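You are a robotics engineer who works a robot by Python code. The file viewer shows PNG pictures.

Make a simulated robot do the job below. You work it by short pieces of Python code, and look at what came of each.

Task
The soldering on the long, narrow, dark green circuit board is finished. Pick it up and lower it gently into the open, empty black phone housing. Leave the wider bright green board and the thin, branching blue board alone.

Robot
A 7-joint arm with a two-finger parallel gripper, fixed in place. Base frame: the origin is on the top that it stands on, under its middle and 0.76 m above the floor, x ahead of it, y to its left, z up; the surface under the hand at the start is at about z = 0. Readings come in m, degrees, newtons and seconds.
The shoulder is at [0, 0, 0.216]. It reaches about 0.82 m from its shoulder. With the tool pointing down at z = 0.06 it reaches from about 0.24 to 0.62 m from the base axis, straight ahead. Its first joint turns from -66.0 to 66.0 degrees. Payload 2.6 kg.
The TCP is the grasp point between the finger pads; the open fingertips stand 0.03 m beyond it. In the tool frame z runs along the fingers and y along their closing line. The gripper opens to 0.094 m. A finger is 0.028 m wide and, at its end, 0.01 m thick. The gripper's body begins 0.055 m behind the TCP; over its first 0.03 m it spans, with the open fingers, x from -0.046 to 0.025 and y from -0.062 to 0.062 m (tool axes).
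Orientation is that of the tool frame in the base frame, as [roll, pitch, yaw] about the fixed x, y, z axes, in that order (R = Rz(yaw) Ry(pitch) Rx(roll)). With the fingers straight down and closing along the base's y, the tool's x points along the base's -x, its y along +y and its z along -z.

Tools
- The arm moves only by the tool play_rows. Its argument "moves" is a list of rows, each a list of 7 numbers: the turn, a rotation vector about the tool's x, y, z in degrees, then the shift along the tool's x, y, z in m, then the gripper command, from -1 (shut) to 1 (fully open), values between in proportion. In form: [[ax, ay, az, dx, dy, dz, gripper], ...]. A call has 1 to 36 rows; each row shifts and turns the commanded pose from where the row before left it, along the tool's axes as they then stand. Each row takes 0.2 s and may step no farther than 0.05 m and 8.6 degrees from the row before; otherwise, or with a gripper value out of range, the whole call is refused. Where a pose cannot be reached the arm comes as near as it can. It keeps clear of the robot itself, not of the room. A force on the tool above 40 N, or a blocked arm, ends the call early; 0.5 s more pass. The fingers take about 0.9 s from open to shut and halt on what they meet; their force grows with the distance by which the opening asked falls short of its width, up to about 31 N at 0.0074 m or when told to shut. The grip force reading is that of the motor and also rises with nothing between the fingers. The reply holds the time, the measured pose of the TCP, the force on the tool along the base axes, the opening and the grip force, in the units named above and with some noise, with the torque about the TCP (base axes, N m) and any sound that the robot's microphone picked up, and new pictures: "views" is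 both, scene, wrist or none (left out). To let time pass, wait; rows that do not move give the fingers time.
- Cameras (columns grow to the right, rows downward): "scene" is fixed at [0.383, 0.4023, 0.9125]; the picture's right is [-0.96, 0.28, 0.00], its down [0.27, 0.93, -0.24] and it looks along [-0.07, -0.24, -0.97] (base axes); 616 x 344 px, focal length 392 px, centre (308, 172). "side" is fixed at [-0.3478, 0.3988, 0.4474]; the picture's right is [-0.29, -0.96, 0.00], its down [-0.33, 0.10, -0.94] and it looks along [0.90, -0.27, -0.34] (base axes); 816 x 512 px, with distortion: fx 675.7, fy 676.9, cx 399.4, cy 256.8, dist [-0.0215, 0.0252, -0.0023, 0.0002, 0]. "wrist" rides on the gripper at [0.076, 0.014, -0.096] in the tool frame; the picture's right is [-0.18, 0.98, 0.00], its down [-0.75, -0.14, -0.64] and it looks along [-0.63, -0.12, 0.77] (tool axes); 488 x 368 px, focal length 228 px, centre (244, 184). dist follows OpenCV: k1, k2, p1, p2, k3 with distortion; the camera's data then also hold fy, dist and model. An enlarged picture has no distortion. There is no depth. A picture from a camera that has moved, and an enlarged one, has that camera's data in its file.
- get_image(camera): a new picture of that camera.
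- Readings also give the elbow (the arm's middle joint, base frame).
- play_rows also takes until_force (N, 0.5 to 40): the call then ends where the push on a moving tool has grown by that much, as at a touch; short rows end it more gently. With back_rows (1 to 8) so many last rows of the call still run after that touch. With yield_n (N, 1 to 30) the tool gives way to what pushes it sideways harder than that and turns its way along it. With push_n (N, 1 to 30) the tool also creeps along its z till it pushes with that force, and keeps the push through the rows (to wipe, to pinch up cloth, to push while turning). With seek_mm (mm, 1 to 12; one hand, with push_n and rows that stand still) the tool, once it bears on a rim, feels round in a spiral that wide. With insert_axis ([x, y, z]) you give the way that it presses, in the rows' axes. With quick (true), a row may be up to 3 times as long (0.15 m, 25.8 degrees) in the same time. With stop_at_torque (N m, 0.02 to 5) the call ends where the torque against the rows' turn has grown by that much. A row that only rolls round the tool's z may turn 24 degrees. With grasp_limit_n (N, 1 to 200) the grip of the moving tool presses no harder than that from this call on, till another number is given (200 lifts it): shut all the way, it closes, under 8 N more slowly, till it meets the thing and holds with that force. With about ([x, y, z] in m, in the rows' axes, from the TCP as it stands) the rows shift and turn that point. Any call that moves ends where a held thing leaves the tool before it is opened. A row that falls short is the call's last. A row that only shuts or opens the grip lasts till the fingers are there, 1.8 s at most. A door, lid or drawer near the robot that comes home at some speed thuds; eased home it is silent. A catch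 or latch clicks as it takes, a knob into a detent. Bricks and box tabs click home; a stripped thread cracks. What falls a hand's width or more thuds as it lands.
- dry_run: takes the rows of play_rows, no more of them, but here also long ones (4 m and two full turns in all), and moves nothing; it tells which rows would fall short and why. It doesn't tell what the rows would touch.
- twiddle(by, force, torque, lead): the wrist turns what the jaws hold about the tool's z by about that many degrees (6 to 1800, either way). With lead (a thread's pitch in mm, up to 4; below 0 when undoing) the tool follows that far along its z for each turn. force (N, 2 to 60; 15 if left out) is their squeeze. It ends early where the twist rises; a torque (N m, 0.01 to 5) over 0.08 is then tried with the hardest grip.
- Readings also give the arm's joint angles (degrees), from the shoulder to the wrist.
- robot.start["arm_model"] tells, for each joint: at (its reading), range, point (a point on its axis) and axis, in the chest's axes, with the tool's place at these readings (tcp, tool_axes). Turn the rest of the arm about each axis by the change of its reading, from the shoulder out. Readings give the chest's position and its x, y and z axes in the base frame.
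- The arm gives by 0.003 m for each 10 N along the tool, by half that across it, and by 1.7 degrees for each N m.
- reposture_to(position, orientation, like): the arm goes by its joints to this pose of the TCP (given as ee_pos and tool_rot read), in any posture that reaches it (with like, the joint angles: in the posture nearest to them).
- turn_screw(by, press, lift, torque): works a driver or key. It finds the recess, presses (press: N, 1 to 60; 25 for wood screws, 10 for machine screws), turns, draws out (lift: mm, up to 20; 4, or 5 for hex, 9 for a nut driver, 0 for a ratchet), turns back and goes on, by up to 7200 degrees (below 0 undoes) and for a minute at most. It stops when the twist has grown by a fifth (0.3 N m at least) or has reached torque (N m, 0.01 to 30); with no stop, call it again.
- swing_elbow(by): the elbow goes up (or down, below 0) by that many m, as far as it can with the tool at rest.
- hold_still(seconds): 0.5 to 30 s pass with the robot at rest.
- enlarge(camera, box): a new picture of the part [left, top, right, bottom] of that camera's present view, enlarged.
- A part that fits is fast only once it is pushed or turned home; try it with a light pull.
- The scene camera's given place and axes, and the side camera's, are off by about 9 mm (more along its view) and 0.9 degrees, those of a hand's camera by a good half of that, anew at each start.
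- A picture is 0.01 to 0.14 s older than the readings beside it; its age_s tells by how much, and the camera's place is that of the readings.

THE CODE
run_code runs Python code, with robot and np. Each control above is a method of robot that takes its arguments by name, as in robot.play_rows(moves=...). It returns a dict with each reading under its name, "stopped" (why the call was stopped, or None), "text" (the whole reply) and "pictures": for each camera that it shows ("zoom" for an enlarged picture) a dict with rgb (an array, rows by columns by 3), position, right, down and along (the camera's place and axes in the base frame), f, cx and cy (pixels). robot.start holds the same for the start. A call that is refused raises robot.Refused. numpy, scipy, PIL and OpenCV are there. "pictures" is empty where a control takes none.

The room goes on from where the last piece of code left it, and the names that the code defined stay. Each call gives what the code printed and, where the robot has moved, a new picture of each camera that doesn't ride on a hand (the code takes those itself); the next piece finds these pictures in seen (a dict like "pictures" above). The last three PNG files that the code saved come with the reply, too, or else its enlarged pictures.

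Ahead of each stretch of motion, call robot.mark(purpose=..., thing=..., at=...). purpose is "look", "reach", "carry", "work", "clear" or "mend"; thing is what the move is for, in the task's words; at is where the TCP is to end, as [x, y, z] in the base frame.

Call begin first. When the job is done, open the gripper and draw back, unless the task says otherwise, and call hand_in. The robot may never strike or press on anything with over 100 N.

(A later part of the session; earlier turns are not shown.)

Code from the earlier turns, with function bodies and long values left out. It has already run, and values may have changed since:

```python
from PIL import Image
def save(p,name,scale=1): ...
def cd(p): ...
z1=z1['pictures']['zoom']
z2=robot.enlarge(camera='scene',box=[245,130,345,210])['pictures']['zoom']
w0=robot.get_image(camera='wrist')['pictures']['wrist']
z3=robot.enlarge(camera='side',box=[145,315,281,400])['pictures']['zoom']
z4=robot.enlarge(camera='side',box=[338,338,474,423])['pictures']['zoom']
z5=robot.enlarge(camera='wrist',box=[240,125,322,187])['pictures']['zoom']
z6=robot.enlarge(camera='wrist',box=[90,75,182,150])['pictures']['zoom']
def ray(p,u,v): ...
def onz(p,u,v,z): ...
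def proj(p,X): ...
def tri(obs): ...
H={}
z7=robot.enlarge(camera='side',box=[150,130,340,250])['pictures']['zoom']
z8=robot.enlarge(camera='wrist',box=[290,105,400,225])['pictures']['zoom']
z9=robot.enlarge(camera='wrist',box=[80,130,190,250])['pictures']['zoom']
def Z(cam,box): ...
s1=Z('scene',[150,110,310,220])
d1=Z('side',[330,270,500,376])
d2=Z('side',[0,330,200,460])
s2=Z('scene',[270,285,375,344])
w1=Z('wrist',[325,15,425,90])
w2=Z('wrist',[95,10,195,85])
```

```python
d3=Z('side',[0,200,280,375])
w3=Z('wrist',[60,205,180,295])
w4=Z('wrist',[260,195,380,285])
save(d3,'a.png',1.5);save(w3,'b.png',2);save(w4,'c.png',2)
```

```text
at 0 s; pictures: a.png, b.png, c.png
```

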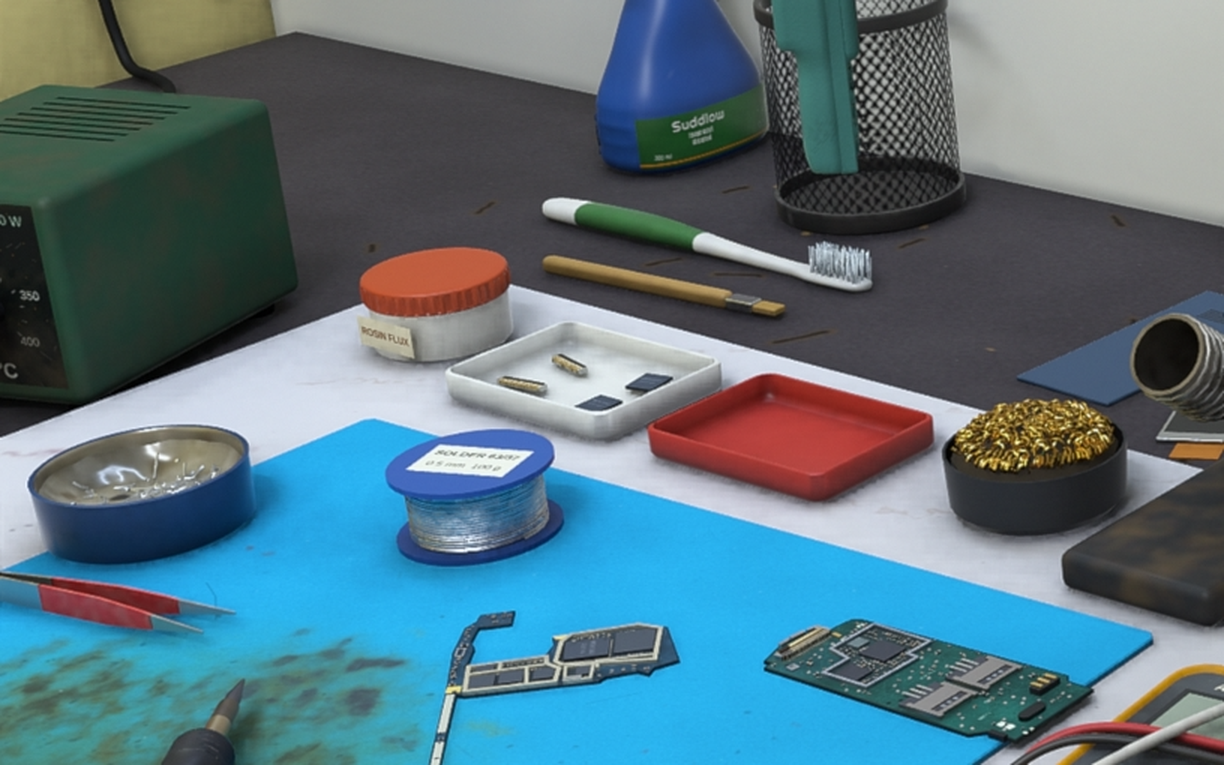

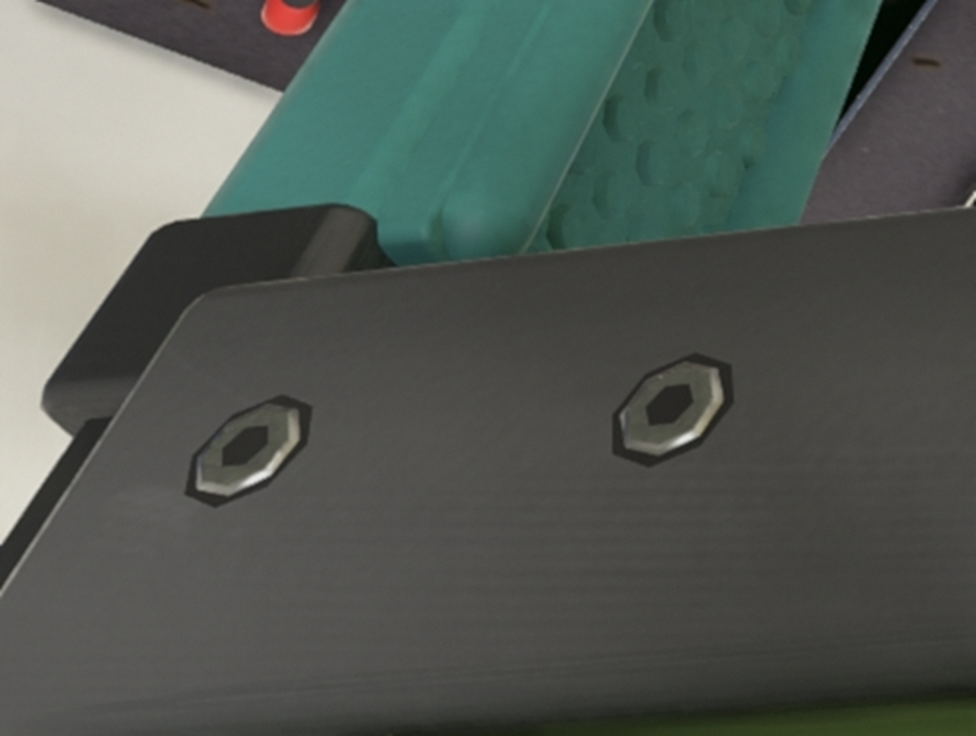

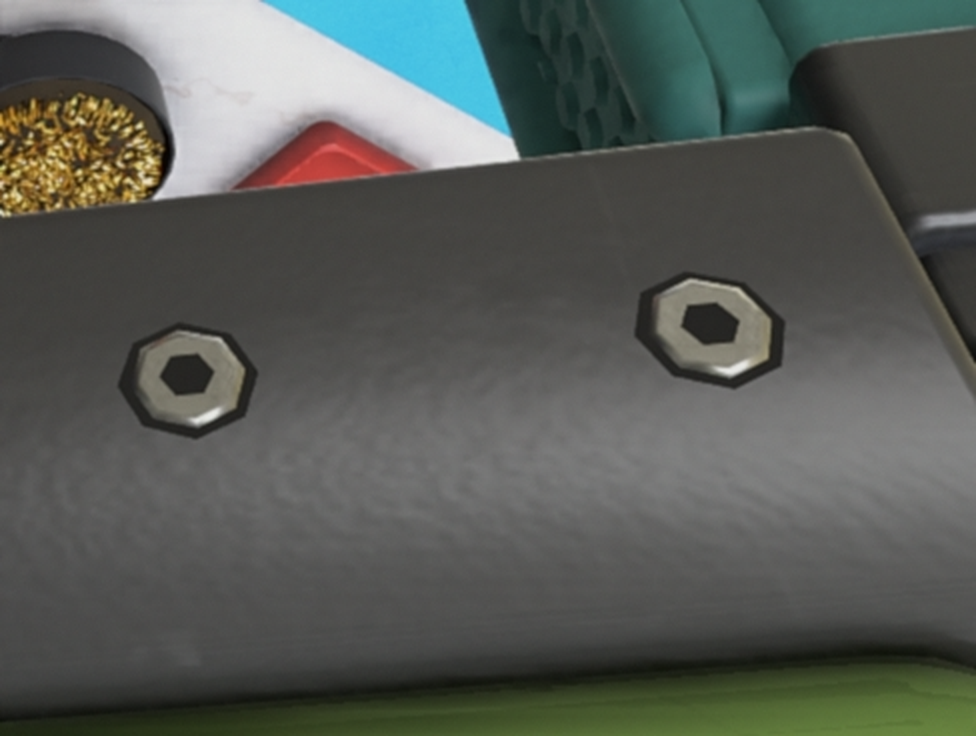

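```python
from scipy.spatial.transform import Rotation as Rot
from scipy.optimize import least_squares
def Rof(rpy): return Rot.from_euler('xyz',rpy,degrees=True).as_matrix()
P0=np.array(robot.start['ee_pos']);R0=Rof(robot.start['tool_rot'])
for p in (z1,z2,s1,s2): p['cam']='scene'
for p in (z3,z4,z7,d1,d2,d3): p['cam']='side'
for p in (z5,z6,z8,z9,w0,w1,w2,w3,w4): p['cam']='wrist'
def o(p,u,v,s): return (p,u/s,v/s)
PTS={
'm1':('tab',[o(s1,790,89,2),o(d1,1166,602,1.5),o(z9,161,124,2)]),
'm2':('tab',[o(s1,720,151,2),o(d1,1018,536,1.5),o(z9,272,204,2)]),
'm3':('tab',[o(s1,711,242,2),o(d1,828,530,1.5),o(z9,393,220,2)]),
'm4':('tab',[o(s1,510,593,2),o(d1,156,370,1.5),o(z9,828,412,2)]),
'm5':('tab',[o(s1,375,488,2),o(z9,726,505,2)]),
'm6':('tab',[o(s1,401,198,2),o(d1,874,271,1.5)]),
'm7':('tab',[o(s1,665,315,2),o(d1,677,490,1.5)]),
'm8':('tab',[o(s1,161,315,2),o(d1,647,113,1.5)]),
'm9':('tab',[o(s1,484,262,2),o(d1,765,337,1.5)]),
'm10':('tab',[o(z2,464,147,2),o(z4,685,200,1),o(z6,203,542,2)]),
'm11':('tab',[o(z2,545,121,2),o(z4,756,245,1),o(z6,124,417,2)]),
't1':(None,[o(s1,437,619,2),o(d1,115,296,1.5),o(z9,855,477,2)]),
't2':(None,[o(s1,416,651,2),o(d1,63,284,1.5),o(z9,886,492,2)]),
'slab':(None,[o(z2,187,414,2),o(z4,327,10,1)]),
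'probe':(None,[o(z2,854,266,2),o(z4,538,450,1),o(w2,151,557,2)]),
'k1':('mat',[o(s2,795,333,2),o(d2,730,553,1.5),o(w1,215,582,2)]),
'k2':('mat',[o(s2,747,420,2),o(d2,671,525,1.5),o(w1,285,664,2)]),
'k3':('mat',[o(s2,743,536,2),o(d2,569,523,1.5),o(w1,408,688,2)]),
'k4':('mat',[o(s2,932,591,2),o(d2,440,629,1.5),o(w1,579,447,2)]),
'k5':('mat',[o(s2,279,251,2),o(z3,100,388,1)]),
'k6':('mat',[o(s2,538,74,2),o(d2,1051,417,1.5)]),
'k7':('mat',[o(s2,65,256,2),o(z3,20,331,1)]),
'blue':(None,[o(s2,396,675,2),o(d2,585,339,1.5),o(z8,599,132,2)]),
'A':('brd',[o(z1,721,206,2),o(z3,524,330,1),o(z5,318,180,2)]),
'B':('brd',[o(z1,617,150,2),o(z3,632,259,1),o(z5,178,342,2)]),
'fid':('brd',[o(z1,568,489,2),o(z3,218,230,1),o(z5,750,466,2)]),
'chip':(None,[o(z1,516,430,2),o(z3,308,196,1),o(z5,629,533,2)]),
}
# tool points: (kind, signs, width, P, R, obs)
W0=0.0944
TP=[('tip',(1,-1),W0,P0,R0,o(z7,932,643,1.5)),('tip',(-1,-1),W0,P0,R0,o(z7,906,592,1.5)),('tip',(1,1),W0,P0,R0,o(z7,299,696,1.5)),
('tip',(1,1),W0,None,None,o(z8,262,100,2)),('tip',(-1,1),W0,None,None,o(z8,260,334,2)),('tip',(1,-1),W0,None,None,o(z9,657,86,2)),('tip',(-1,-1),W0,None,None,o(z9,745,279,2)),
('so',1,0,P0,R0,o(z7,296,87,1.5)),('si',1,0,P0,R0,o(z7,426,80,1.5)),('si',-1,0,P0,R0,o(z7,732,66,1.5)),('so',-1,0,P0,R0,o(z7,855,60,1.5)),
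('so',-1,0,None,None,o(w3,245,446,2)),('si',-1,0,None,None,o(w3,669,405,2)),('si',1,0,None,None,o(w4,187,374,2)),('so',1,0,None,None,o(w4,710,323,2))]
def Rc(p):
    M=np.column_stack([p['right'],p['down'],p['along']]);U,_,Vt=np.linalg.svd(M);return U@Vt
Rtc=R0.T@Rc(w0); ptc=R0.T@(w0['position']-P0); print(ptc)
def toolpose(p):
    R=Rc(p)@Rtc.T; return p['position']-R@ptc,R
CI={'scene':0,'side':6,'wrist':12}
def corr(p,x):
    i=CI[p['cam']]
    if 'R' not in p: p['R']=Rc(p)
    R=p['R'];R2=R@Rot.from_rotvec(x[i:i+3]).as_matrix()
    return dict(position=p['position']+R@x[i+3:i+6],right=R2[:,0],down=R2[:,1],along=R2[:,2],f=p['f']*(1+x[28+i//6]),cx=p['cx'],cy=p['cy'])
PL={'tab':18,'mat':19,'brd':20}
def resid(x,names,verbose=False,fs=0.002):
    r=[];cache={}
    def C(p):
        if id(p) not in cache: cache[id(p)]=corr(p,x)
        return cache[id(p)]
    for c,i in CI.items():
        k=0.6 if c=='wrist' else 1
        r+=list(x[i:i+3]/np.radians(0.55*k))+list(x[i+3:i+6]/(np.array([.005,.005,.008])*k))
    r+=[(x[21]-.014)/.001,(x[22])/.0007,(x[23]-.03)/.0005,x[18]/.01]+list(x[28:31]/fs)
    for j,n in enumerate(names):
        X=x[31+3*j:34+3*j];pl,obs=PTS[n]
        if pl: r.append((X[2]-x[PL[pl]])/.0002)
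        for p,u,v in obs:
            e=proj(C(p),X)-[u,v];r+=list(e/0.8)
            if verbose and np.abs(e).max()>1.2: print(n,p['cam'],e)
    for k,s,w,P,R,(p,u,v) in TP:
        if P is None: P,R=toolpose(p)
        T=np.array([s[0]*x[21],s[1]*(w/2+x[22]),x[23]]) if k=='tip' else np.array([x[24],s*(x[25] if k=='so' else x[26]),x[27]])
        e=proj(C(p),P+R@T)-[u,v];r+=list(e/1.2)
        if verbose and np.abs(e).max()>1.2: print(k,s,p['cam'],e)
    return np.array(r)
def BA(fs=0.002):
    global XS,WP,COV
    names=list(PTS);x=np.zeros(31+3*len(names));x[18:28]=[0,.015,.017,.014,0,.03,.025,.04,.02,-.06]
    for j,n in enumerate(names): x[31+3*j:34+3*j]=tri(PTS[n][1])[0]
    s=least_squares(resid,x,args=(names,False,fs),loss='soft_l1',f_scale=2,x_scale=1e-3)
    XS=s.x;resid(XS,names,True,fs);COV=np.linalg.inv(s.jac.T@s.jac);sd=np.sqrt(np.diag(COV))
    WP={n:XS[31+3*j:34+3*j] for j,n in enumerate(names)}
    print('cost',s.cost,len(s.fun)-len(x))
    for c,i in CI.items(): print(c,np.degrees(XS[i:i+3]),XS[i+3:i+6])
    print('planes',XS[18:21],sd[18:21],'tool',XS[21:28],'f',XS[28:31])
    for n in ('A','B','fid','chip','slab','m10'):
        j=names.index(n);print(n,WP[n],sd[31+3*j:34+3*j])
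BA()
```

```text
[ 0.0763  0.0148 -0.0969]
m11 scene [-1.2298 -7.9144]
m11 side [-4.549   5.1403]
m11 wrist [-14.6034   1.2696]
k1 wrist [0.2705 1.2345]
k7 scene [37.3753 68.258 ]
k7 side [ 1.2138 -1.7191]
tip (-1, 1) wrist [-0.278  -3.3785]
tip (-1, -1) wrist [1.4539 2.2307]
cost 359.21074868879623 108
scene [-0.2477 -0.3534  0.395 ] [-0.0015  0.0003  0.008 ]
side [-0.2634  0.1055 -0.325 ] [0.0021 0.0007 0.0071]
wrist [-0.0127  0.0376 -0.7227] [ 0.0046  0.0004 -0.0092]
planes [-0.0017  0.0087  0.0105] [0.0021 0.002  0.002 ] tool [ 0.014   0.0009  0.03    0.0254  0.0395  0.0217 -0.0644] f [ 0.0004  0.0002 -0.0007]
A [0.4407 0.3784 0.0104] [0.0013 0.0005 0.002 ]
B [0.4653 0.3538 0.0105] [0.0015 0.0005 0.002 ]
fid [0.5037 0.4408 0.0107] [0.0018 0.0008 0.002 ]
chip [0.5132 0.4213 0.0116] [0.0019 0.0007 0.002 ]
slab [0.4734 0.1566 0.0059] [0.0017 0.0017 0.002 ]
m10 [ 0.3802  0.1022 -0.0018] [0.0011 0.0021 0.0021]
at 0 s; pictures: none, as the robot has not moved
```

```python
del PTS['m11'],PTS['k7']
BA()
import cv2
def rect(p,c,ang,z,L=0.07,Wd=0.035,res=0.0001,grid=True):
    C=corr(p,XS);u=np.array([np.cos(np.radians(ang)),np.sin(np.radians(ang))]);v=np.array([-u[1],u[0]])
    a,b=np.meshgrid(np.arange(-L,L,res),-np.arange(-Wd,Wd,res))
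    X=np.stack([c[0]+a*u[0]+b*v[0],c[1]+a*u[1]+b*v[1],z+0*a],-1)-C['position']
    mx=C['cx']+C['f']*(X@C['right'])/(X@C['along'])-.5;my=C['cy']+C['f']*(X@C['down'])/(X@C['along'])-.5
    im=cv2.remap(np.ascontiguousarray(p['rgb']).astype('uint8'),mx.astype('f4'),my.astype('f4'),cv2.INTER_CUBIC)
    if grid:
        h,w=im.shape[:2];im[h//2,::4]=[255,0,0];im[::4,w//2]=[255,0,0]
    return im
zb=XS[20]
e1=[onz(corr(z5,XS),u/2,v/2,zb) for u,v in [(411,210),(802,472)]]
e2=[onz(corr(z5,XS),u/2,v/2,zb) for u,v in [(228,392),(627,615)]]
for e in (e1,e2): d=e[1]-e[0];print(e,np.degrees(np.arctan2(d[1],d[0])))
Image.fromarray(rect(z5,[0.488,0.403],46,zb)).save('a.png')
Image.fromarray(rect(z1,[0.488,0.403],46,zb)).save('b.png')
cz2,cz4,cz6=[corr(p,XS) for p in (z2,z4,z6)]
print(tri([(cz2,779/2,267/2),(cz4,532,369),(cz6,255/2,80/2)]))
print(tri([(cz2,655/2,158/2),(cz4,673,275),(cz6,118/2,275/2)]))
print(tri([(cz2,515/2,550/2),(cz4,146,181),(cz6,836/2,562/2)]))
print(tri([(cz2,392/2,440/2),(cz4,291,107)]))
```

```text
k1 wrist [0.1849 1.2396]
tip (-1, 1) wrist [-0.2831 -3.2857]
tip (-1, -1) wrist [1.2139 2.3683]
cost 24.266382845368643 102
scene [-0.3532 -0.2069  0.378 ] [-0.0035 -0.0013  0.0087]
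side [-0.4247  0.0756 -0.3971] [ 0.0026 -0.0014  0.0075]
wrist [ 0.1321  0.0462 -0.7341] [ 0.0046  0.0007 -0.0092]
planes [-0.0023  0.0083  0.0098] [0.0021 0.002  0.002 ] tool [ 0.0139  0.0008  0.03    0.0252  0.0395  0.0217 -0.0645] f [ 0.0005 -0.0005  0.0002]
A [0.4404 0.3785 0.0097] [0.0014 0.0005 0.002 ]
B [0.465  0.3539 0.0098] [0.0015 0.0005 0.002 ]
fid [0.5033 0.441  0.0099] [0.0018 0.0008 0.002 ]
chip [0.5129 0.4215 0.0107] [0.0019 0.0007 0.002 ]
slab [0.4729 0.1567 0.0054] [0.0017 0.0018 0.0021]
m10 [ 0.38    0.1022 -0.0023] [0.0011 0.0022 0.0021]
[array([0.4479, 0.3917, 0.0098]), array([0.5059, 0.4491, 0.0098])] 44.73119947608231
[array([0.4754, 0.3606, 0.0098]), array([0.5305, 0.4205, 0.0098])] 47.34763125374064
(array([0.306 , 0.1634, 0.011 ]), [0.0011, 0.0004, 0.0009])
(array([0.3299, 0.1247, 0.0114]), [0.0003, 0.0003, 0.0002])
(array([0.397 , 0.2195, 0.0113]), [0.0004, 0.0006, 0.0002])
(array([0.4208, 0.1806, 0.0108]), [0.0005, 0.0005])
at 0 s; pictures: a.png, b.png
```

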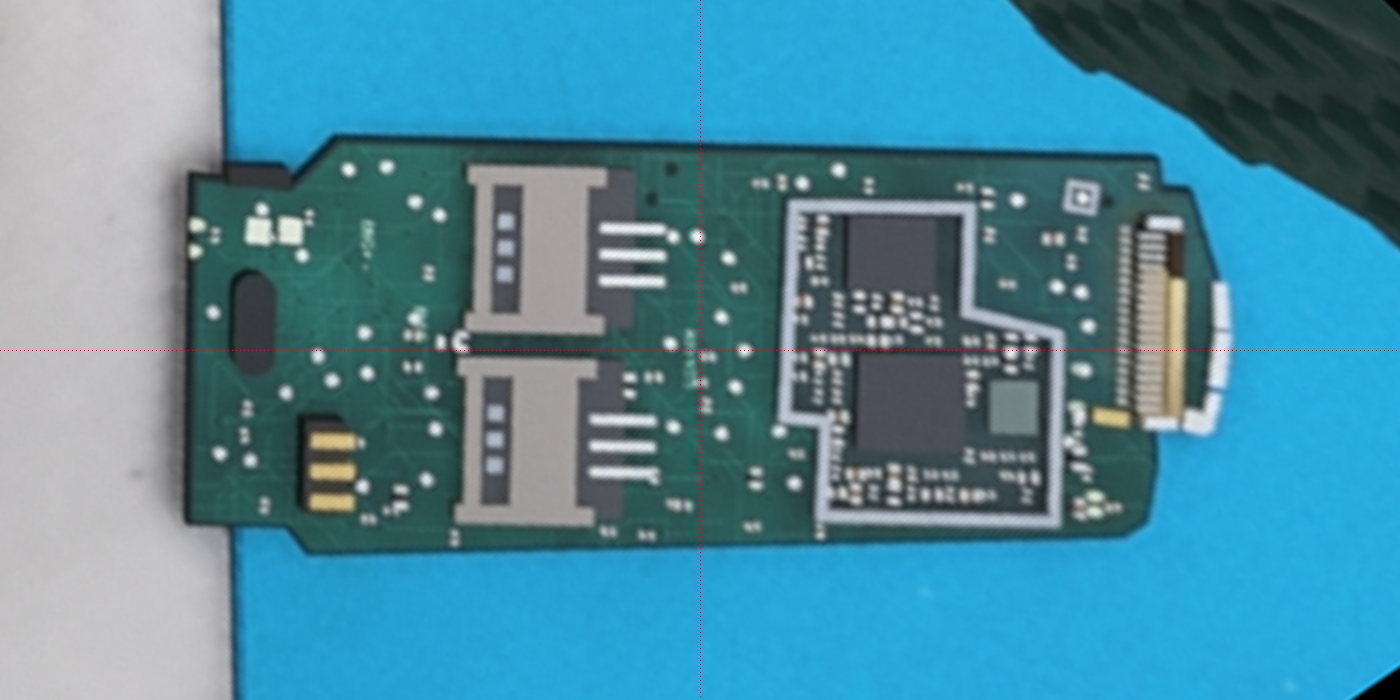

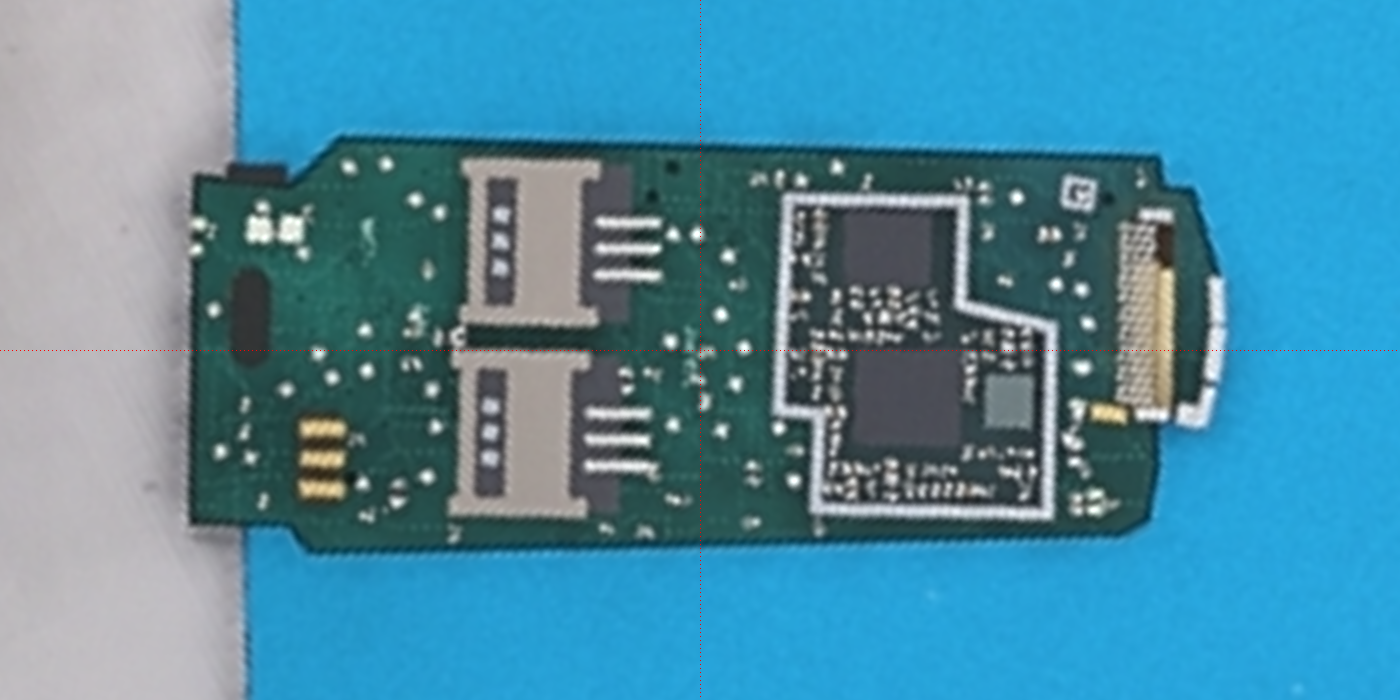

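```python
def gam(im,g=0.55): return (255*(im/255.)**g).astype('uint8')
hc=[0.3634,0.172]
for n,p in zip('abc',(z2,z4,z6)): Image.fromarray(gam(rect(p,hc,31.6,0.0111))).save(n+'.png')
def Rtool(ang,tilt=0):
    return Rof([180,0,180+ang])@Rot.from_rotvec([0,np.radians(tilt),0]).as_matrix()
def rows_from(poses,P,R):
    rows=[]
    for p,r,g in poses:
        rows.append([*np.degrees(Rot.from_matrix(R.T@r).as_rotvec()),*(R.T@(np.array(p)-P)),g]);P=np.array(p);R=r
    return [[float(v) for v in r] for r in rows]
ub=np.array([np.cos(np.radians(46)),np.sin(np.radians(46)),0])
for s in (-0.028,0):
  for z in (0.04,0.09):
    G=np.array([0.488,0.403,z])+s*ub
    print(G,robot.dry_run(moves=rows_from([(G,Rtool(46),0.3)],P0,R0))['text'])
```

```text
[0.4685 0.3829 0.04  ] every row is in reach
[0.4685 0.3829 0.09  ] every row is in reach
[0.488 0.403 0.04 ] would fall short: row 1 (row 1: the arm is stretched; short by 0.023 m and 4.0 degrees; no clear posture reaches the last pose from here; it does with the tool turned by [30.0, 1.0, 0.0] degrees about the base axes)
[0.488 0.403 0.09 ] would fall short: row 1 (row 1: the arm is stretched; short by 0.029 m and 5.0 degrees; no clear posture reaches the last pose from here; it does with the tool turned by [30.0, 1.0, 0.0] degrees about the base axes)
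at 0 s; pictures: scene, side, a.png, b.png, c.png
```

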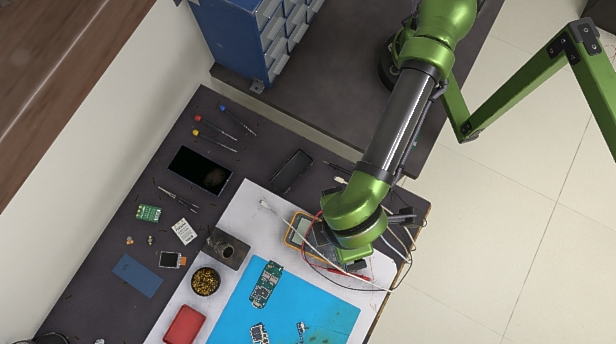

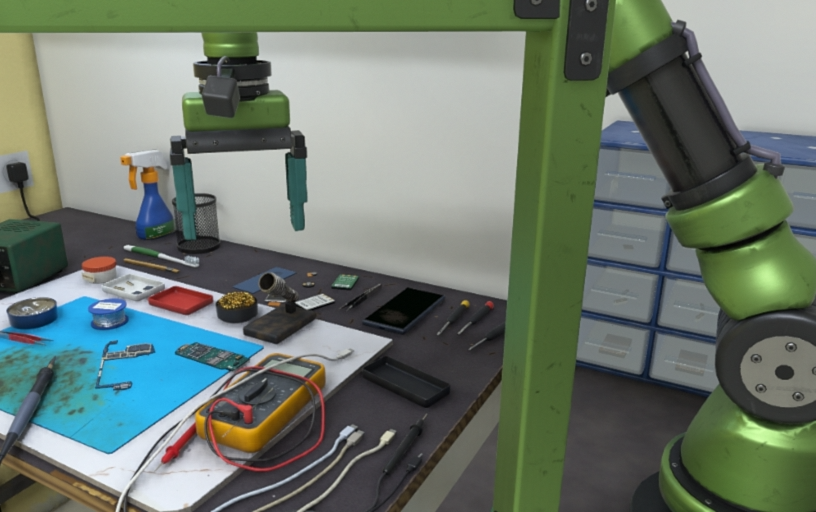

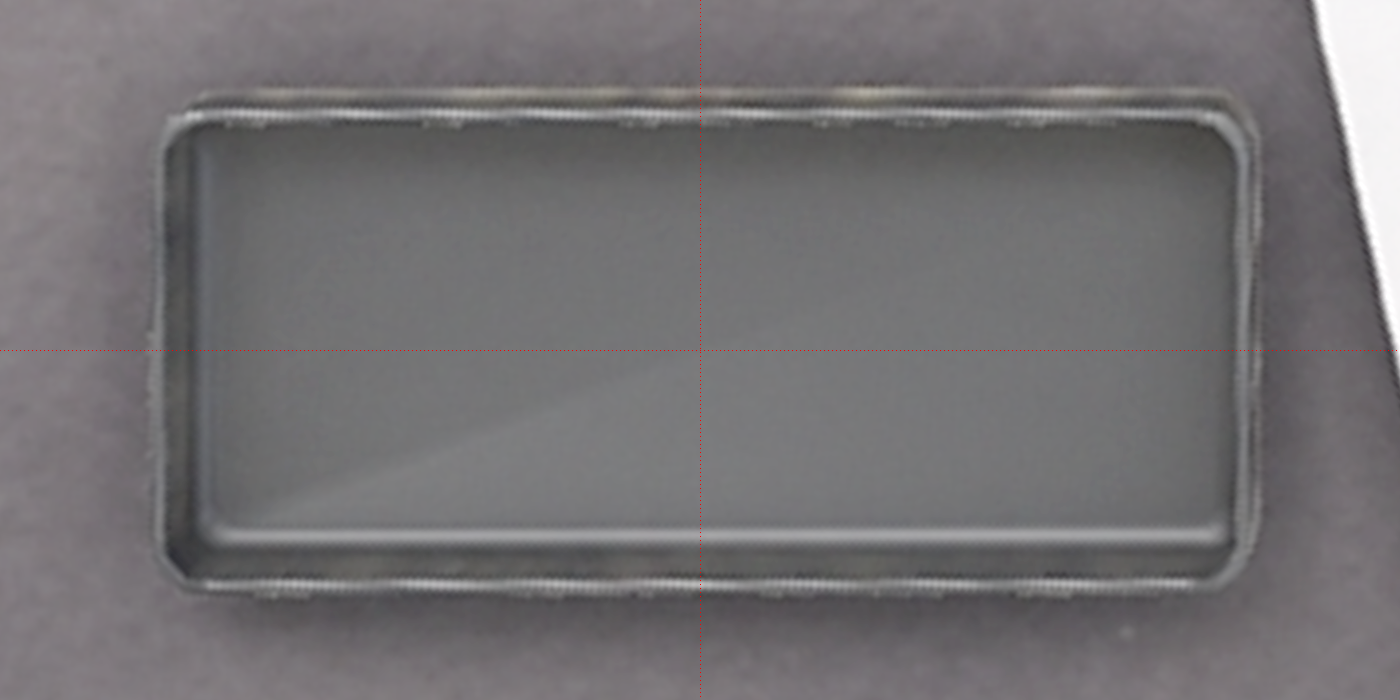

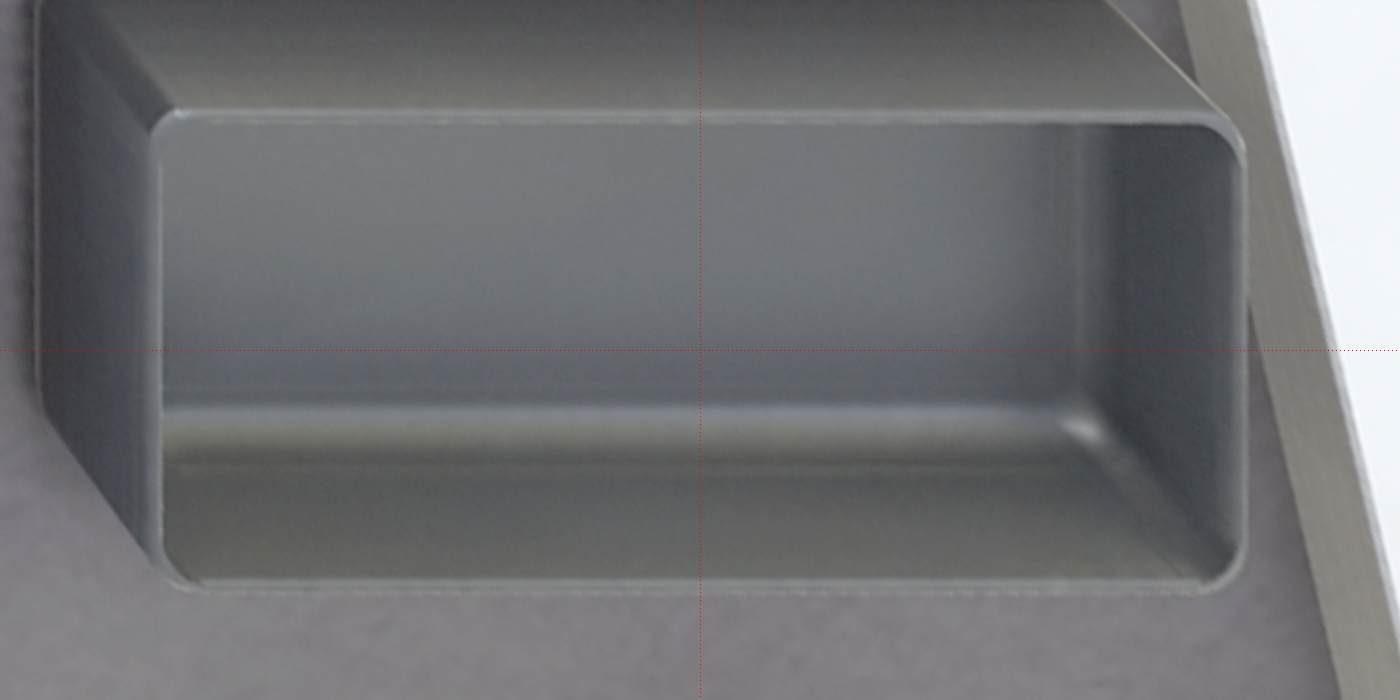

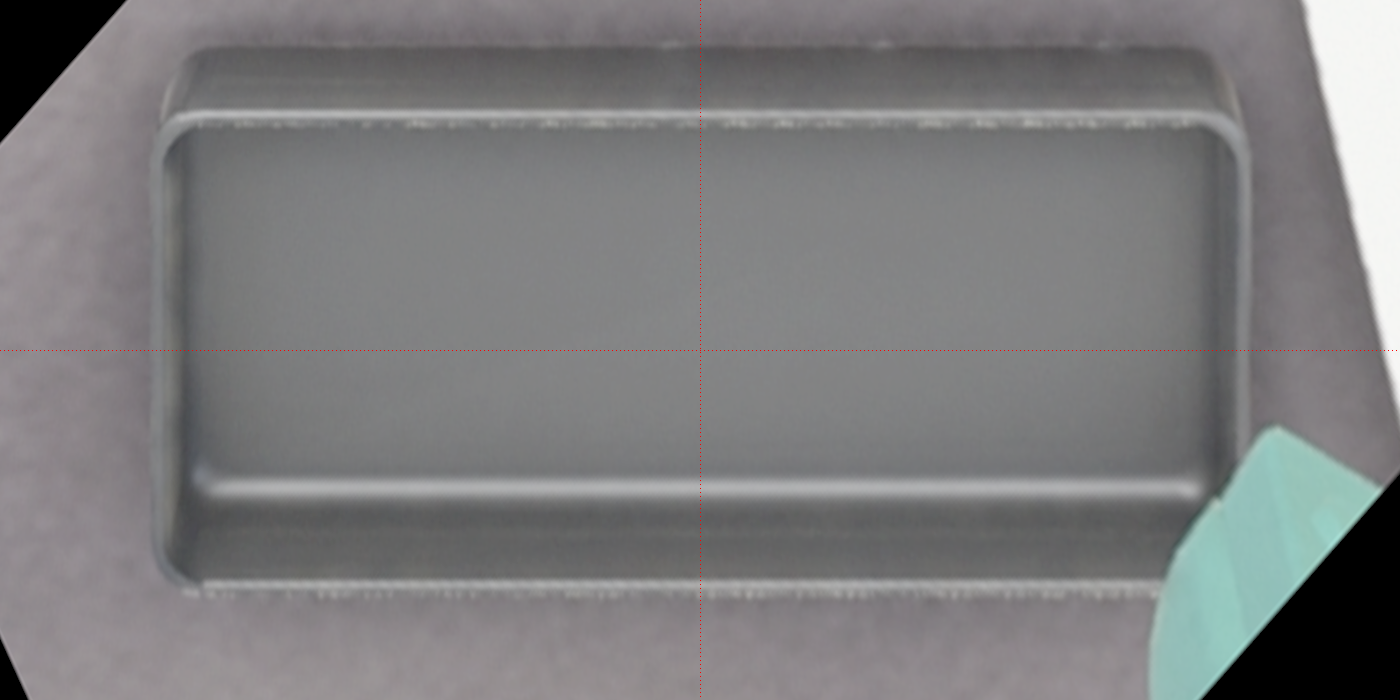

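```python
print('stand',tri([(corr(z1,XS),297/2,95/2),(corr(d3,XS),1170/1.5,355/1.5)]))
for s in (-0.026,-0.024,-0.022,-0.018):
  for z in (0.038,0.065):
    G=np.array([0.488,0.403,z])+s*ub
    print(s,G,robot.dry_run(moves=rows_from([(G,Rtool(46),0.3)],P0,R0))['text'][:110])
from math import comb
def bez(C,t):
    n=len(C)-1;return sum(comb(n,i)*t**i*(1-t)**(n-i)*np.array(c) for i,c in enumerate(C))
def ease(t): return t*t*(3-2*t)
def slerp(Ra,Rb,t): return Ra@Rot.from_rotvec(t*Rot.from_matrix(Ra.T@Rb).as_rotvec()).as_matrix()
def path(C,Ra,Rb,ga,gb,n,r0=0,r1=1):
    T=np.linspace(0,1,400);X=np.array([bez(C,t) for t in T]);S=np.r_[0,np.cumsum(np.linalg.norm(np.diff(X,axis=0),axis=1))]
    out=[]
    for i in range(1,n+1):
        e=ease(i/n);t=np.interp(e*S[-1],S,T);er=ease(np.clip((i/n-r0)/(r1-r0),0,1))
        out.append((bez(C,t),slerp(Ra,Rb,er),ga+(gb-ga)*er))
    return out
def gw(w): return w/0.0472-1
vb=np.array([-ub[1],ub[0],0])
Hov=np.array([0.488,0.403,0.062])-0.029*ub+0.0004*vb
pp=path([P0,Hov+[-0.025,-0.008,0.09],Hov],R0,Rtool(46),1,gw(0.056),12)
rows=rows_from(pp,P0,R0);print(np.array(rows));print(robot.dry_run(moves=rows)['text'])
```

```text
stand (array([0.5367, 0.3191, 0.0861]), [0.0007, 0.0007])
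-0.026 [0.4699 0.3843 0.038 ] every row is in reach
-0.026 [0.4699 0.3843 0.065 ] every row is in reach
-0.024 [0.4713 0.3857 0.038 ] every row is in reach
-0.024 [0.4713 0.3857 0.065 ] every row is in reach
-0.022 [0.4727 0.3872 0.038 ] every row is in reach
-0.022 [0.4727 0.3872 0.065 ] every row is in reach
-0.018 [0.4755 0.3901 0.038 ] every row is in reach
-0.018 [0.4755 0.3901 0.065 ] every row is in reach
[[-0.     -0.     -0.9071 -0.0037  0.0006  0.0033  0.984 ]
 [-0.      0.     -2.5078 -0.0101  0.0014  0.0093  0.9397]
 [-0.      0.     -3.7883 -0.015   0.0014  0.0143  0.8729]
 [-0.      0.     -4.7487 -0.0184  0.0006  0.0184  0.7891]
 [-0.     -0.     -5.389  -0.0202 -0.0009  0.0216  0.694 ]
 [-0.      0.     -5.7091 -0.0201 -0.0027  0.0239  0.5932]
 [-0.      0.     -5.7091 -0.0184 -0.0042  0.025   0.4925]
 [-0.     -0.     -5.389  -0.0153 -0.0049  0.0248  0.3974]
 [-0.      0.     -4.7487 -0.0115 -0.0046  0.0229  0.3136]
 [-0.     -0.     -3.7883 -0.0075 -0.0035  0.019   0.2467]
 [-0.      0.     -2.5078 -0.0041 -0.0021  0.013   0.2024]
 [-0.      0.     -0.9071 -0.0013 -0.0007  0.0048  0.1864]]
every row is in reach
at 0 s; pictures: scene, side
```

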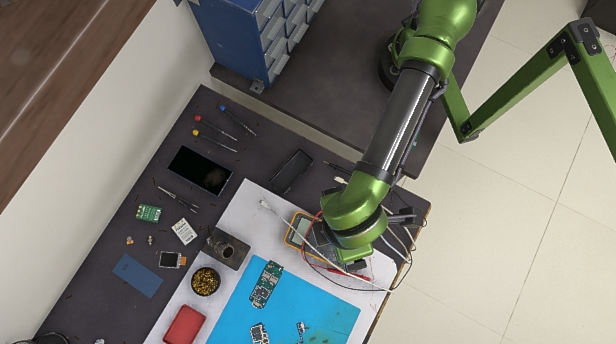

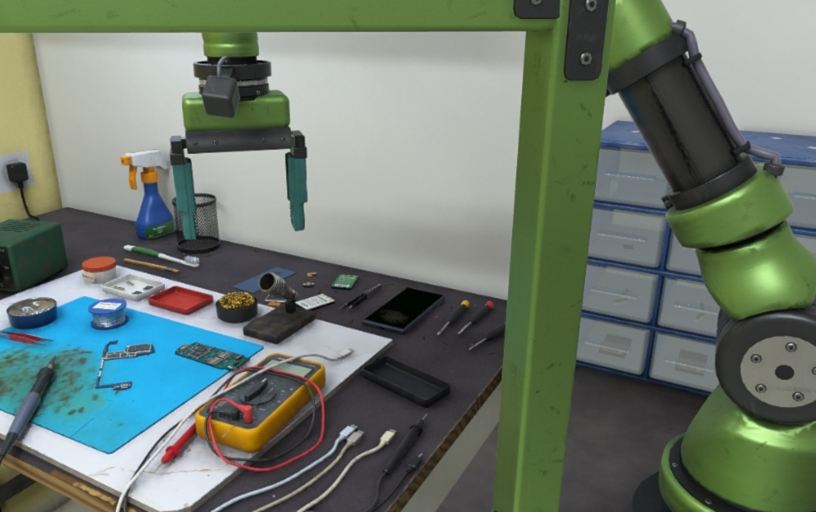

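```python
robot.mark(purpose='reach',thing='long, narrow, dark green circuit board',at=[float(Hov[0]),float(Hov[1]),0.039])
r1=robot.play_rows(moves=rows,views='wrist');print(r1['text'],Hov)
w5=r1['pictures']['wrist'];w5['cam']='wrist'
w6=Z('wrist',[160,105,320,225]);w6['cam']='wrist'
d4=Z('side',[150,300,286,385]);d4['cam']='side'
print(toolpose(w5)[0],toolpose(w6)[0])
save(w5,'a.png',2);save(w6,'b.png',2.5);save(d4,'c.png',1.5)
```

```text
clock: 2.9
ee_pos: [0.4665, 0.3829, 0.0622]
tool_rot: [-180.0, 0.0, -134.1]
force: [0.1, 0.4, 0.5]
wrist_torque: [-0.01, 0.01, -0.01]
gripper_width: 0.0559
grip_force: 0.1
joint angles: [-37.2, 67.3, 6.8, 37.0, -33.5, 90.7, -31.4]
elbow: [0.2336, 0.1826, 0.3117]
joints allow a turn about the tool's z of: [220.0, -140.0]
chest position: [0.0001, -0.0007, 0.2159]
chest axes: [[1.0, 0.0, 0.0], [0.0, 1.0, 0.0], [0.0, 0.0, 1.0]] [0.4676 0.3824 0.062 ]
[0.4675 0.3815 0.0621] [0.4675 0.3815 0.0621]
at 3 s; pictures: scene, side, a.png, b.png, c.png
```

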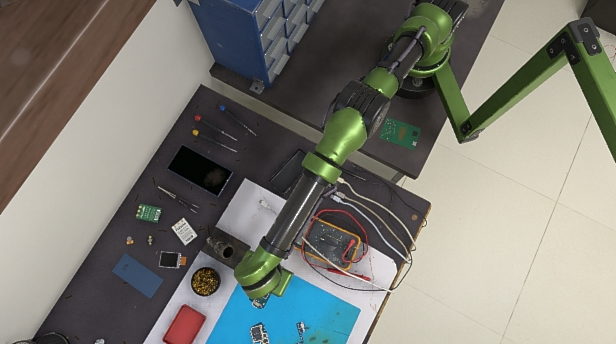

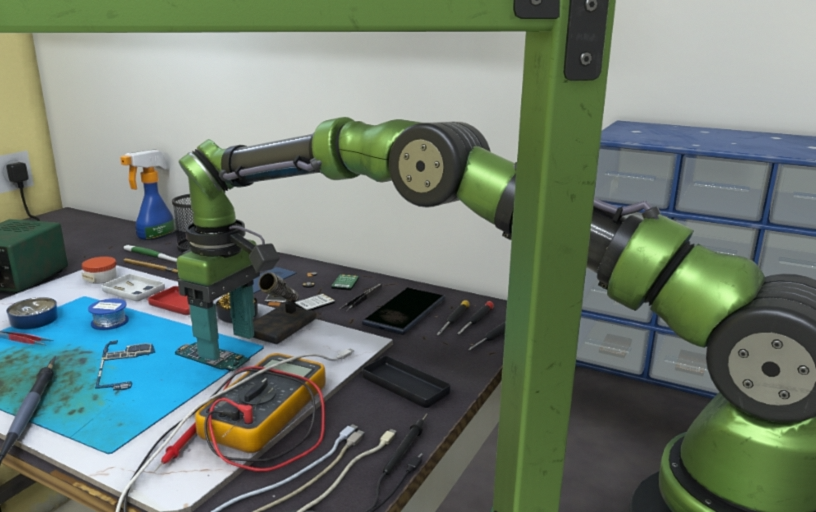

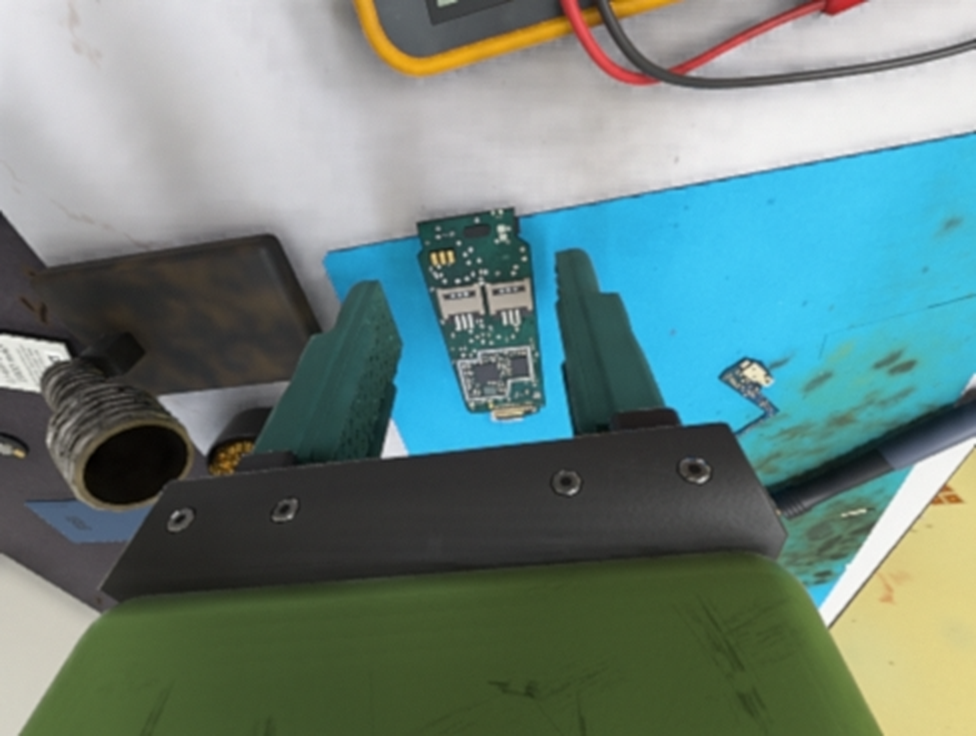

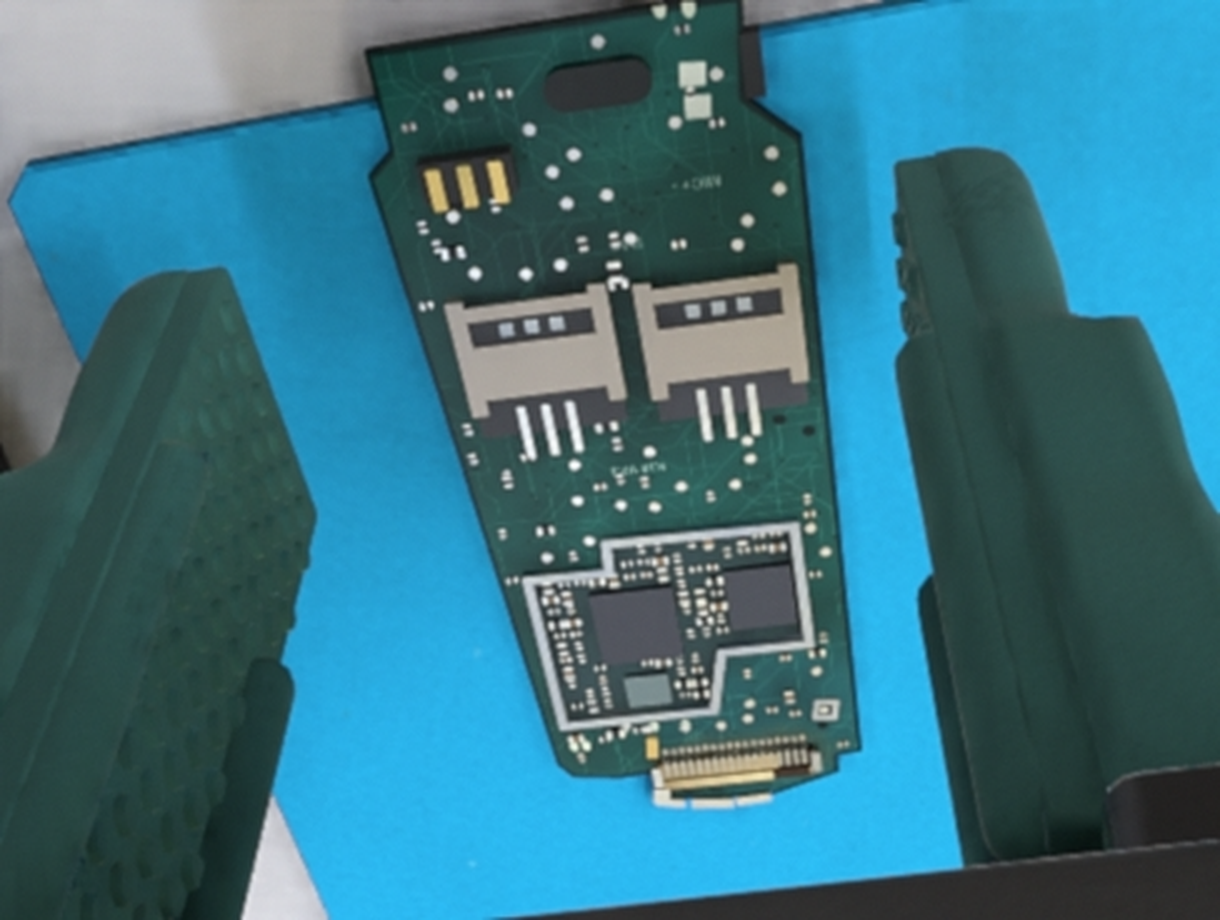

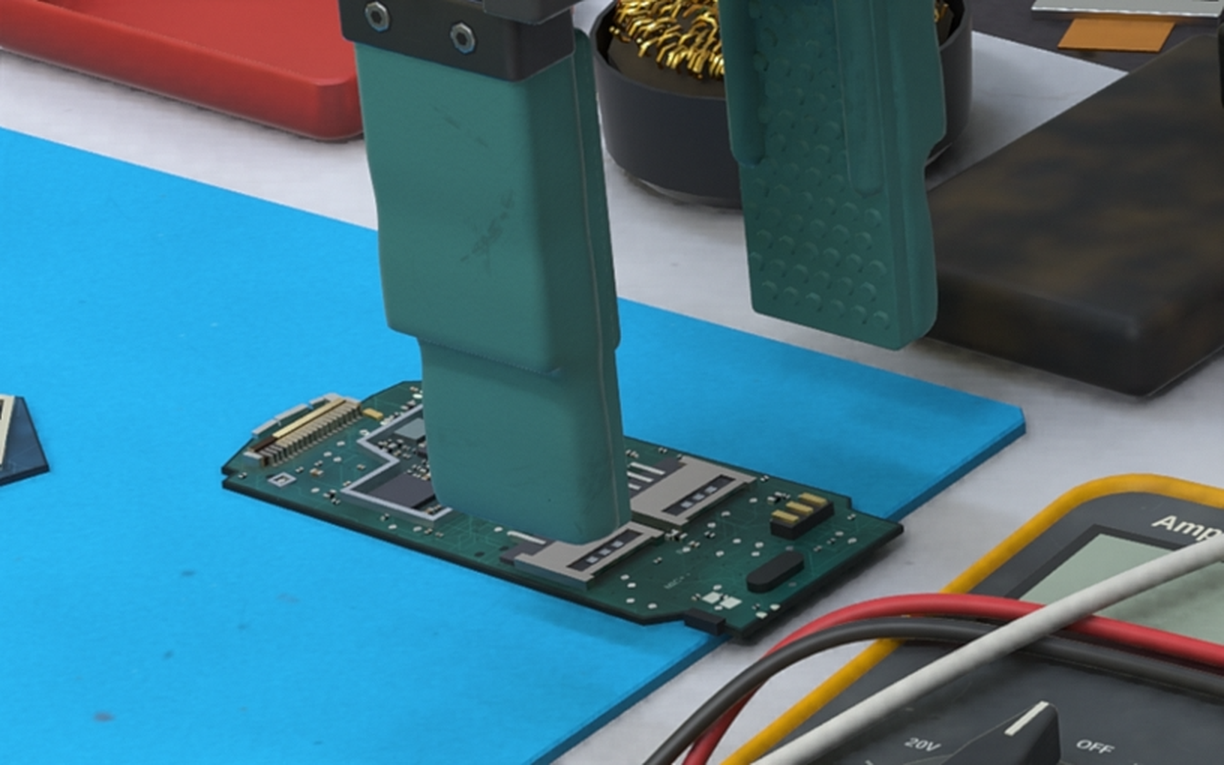

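```python
for i in range(4):
    g=robot.get_image(camera='wrist');print(list(g.keys()) if i==0 else '',g.get('ee_pos'),cd(g['pictures']['wrist'])['position'],g['pictures']['wrist']['along'])
P1=np.array(r1['ee_pos']);R1=Rof(r1['tool_rot'])
print(R1.T@(w5['position']-P1), R1.T@Rc(w5), Rtc)
```

```text
['stopped', 'text', 'taken', 'pictures'] None [0.4036 0.3375 0.1591] [ 0.5252  0.3685 -0.767 ]
 None [0.4036 0.3375 0.1591] [ 0.5252  0.3685 -0.767 ]
 None [0.4036 0.3375 0.1591] [ 0.5252  0.3685 -0.767 ]
 None [0.4036 0.3375 0.1591] [ 0.5252  0.3685 -0.767 ]
[ 0.0764  0.0136 -0.0969] [[-0.1824 -0.7548 -0.6301]
 [ 0.9832 -0.1369 -0.1207]
 [ 0.0048 -0.6415  0.7671]] [[-0.1815 -0.7535 -0.6319]
 [ 0.9834 -0.1389 -0.1169]
 [ 0.0003 -0.6426  0.7662]]
at 3 s; pictures: none, as the robot has not moved
```

```python
am=robot.start['arm_model']
def FK(q):
    P=np.array(am['tcp'],float);R=np.array(am['tool_axes'],float).T
    for i in reversed(range(7)):
        a=np.array(am['axis'][i]);a/=np.linalg.norm(a);M=Rot.from_rotvec(a*np.radians(q[i]-am['at'][i])).as_matrix();c=np.array(am['point'][i])
        P=c+M@(P-c);R=M@R
    return P+[0,0,0.216],R
def eul(R): return Rot.from_matrix(R).as_euler('xyz',degrees=True)
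P,R=FK(r1['joint angles']);print(P,eul(R))
P0t,R0t=FK(am['at']);U,_,Vt=np.linalg.svd(R0t);R0t=U@Vt
Rtc=R0t.T@Rc(w0);ptc=R0t.T@(w0['position']-P0t);print(ptc,Rtc)
ptc=np.array([0.0759,0.0141,-0.0964])
for w in (w0,w5): P,R=toolpose(w);print(P,eul(R))
P0t,R0t=toolpose(w0);P1t,R1t=toolpose(w5)
TP=[(k,s,w,None if P is None else P0t,None if P is None else R0t,ob) for k,s,w,P,R,ob in TP]
W1=0.0559
TP+=[('tip',(1,1),W1,None,None,o(w6,896,162,2.5)),('tip',(1,-1),W1,None,None,o(w6,226,268,2.5)),('tip',(-1,-1),W1,None,None,o(w6,317,514,2.5)),
('tip',(1,-1),W1,P1t,R1t,o(d4,898,351,1.5)),('tip',(-1,-1),W1,P1t,R1t,o(d4,752,311,1.5)),('tip',(1,1),W1,P1t,R1t,o(d4,631,521,1.5))]
for n in ('B','fid','chip'): print(n,proj(corr(w6,XS),WP[n])*2.5)
for n in ('k1','k5','k6','blue'): print(n,proj(corr(w5,XS),WP[n])*2)
w7=Z('wrist',[310,90,488,224]);w7['cam']='wrist'
w8=Z('wrist',[0,100,120,190]);w8['cam']='wrist'
save(w7,'a.png',2.5);save(w8,'b.png',2)
Image.fromarray(rect(w6,[0.488,0.403],46,zb)).save('c.png')
```

```text
[0.467  0.3822 0.0615] [-179.8365   -0.1374 -133.9961]
[ 0.0754  0.0144 -0.0964] [[-0.1834 -0.7533 -0.6315]
 [ 0.983  -0.1402 -0.1183]
 [ 0.0005 -0.6425  0.7663]]
[0.3201 0.3567 0.2628] [ 179.9885    0.0115 -179.9885]
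[0.4666 0.3818 0.0626] [-179.7718   -0.1155 -134.0431]
B [366.9248  59.8162]
fid [822.5808 708.3683]
chip [648.3119 688.9797]
k1 [946.6814 225.6011]
k5 [670.9384 332.5378]
k6 [767.6142 203.8081]
blue [777.2694 410.9932]
at 3 s; pictures: a.png, b.png, c.png
```

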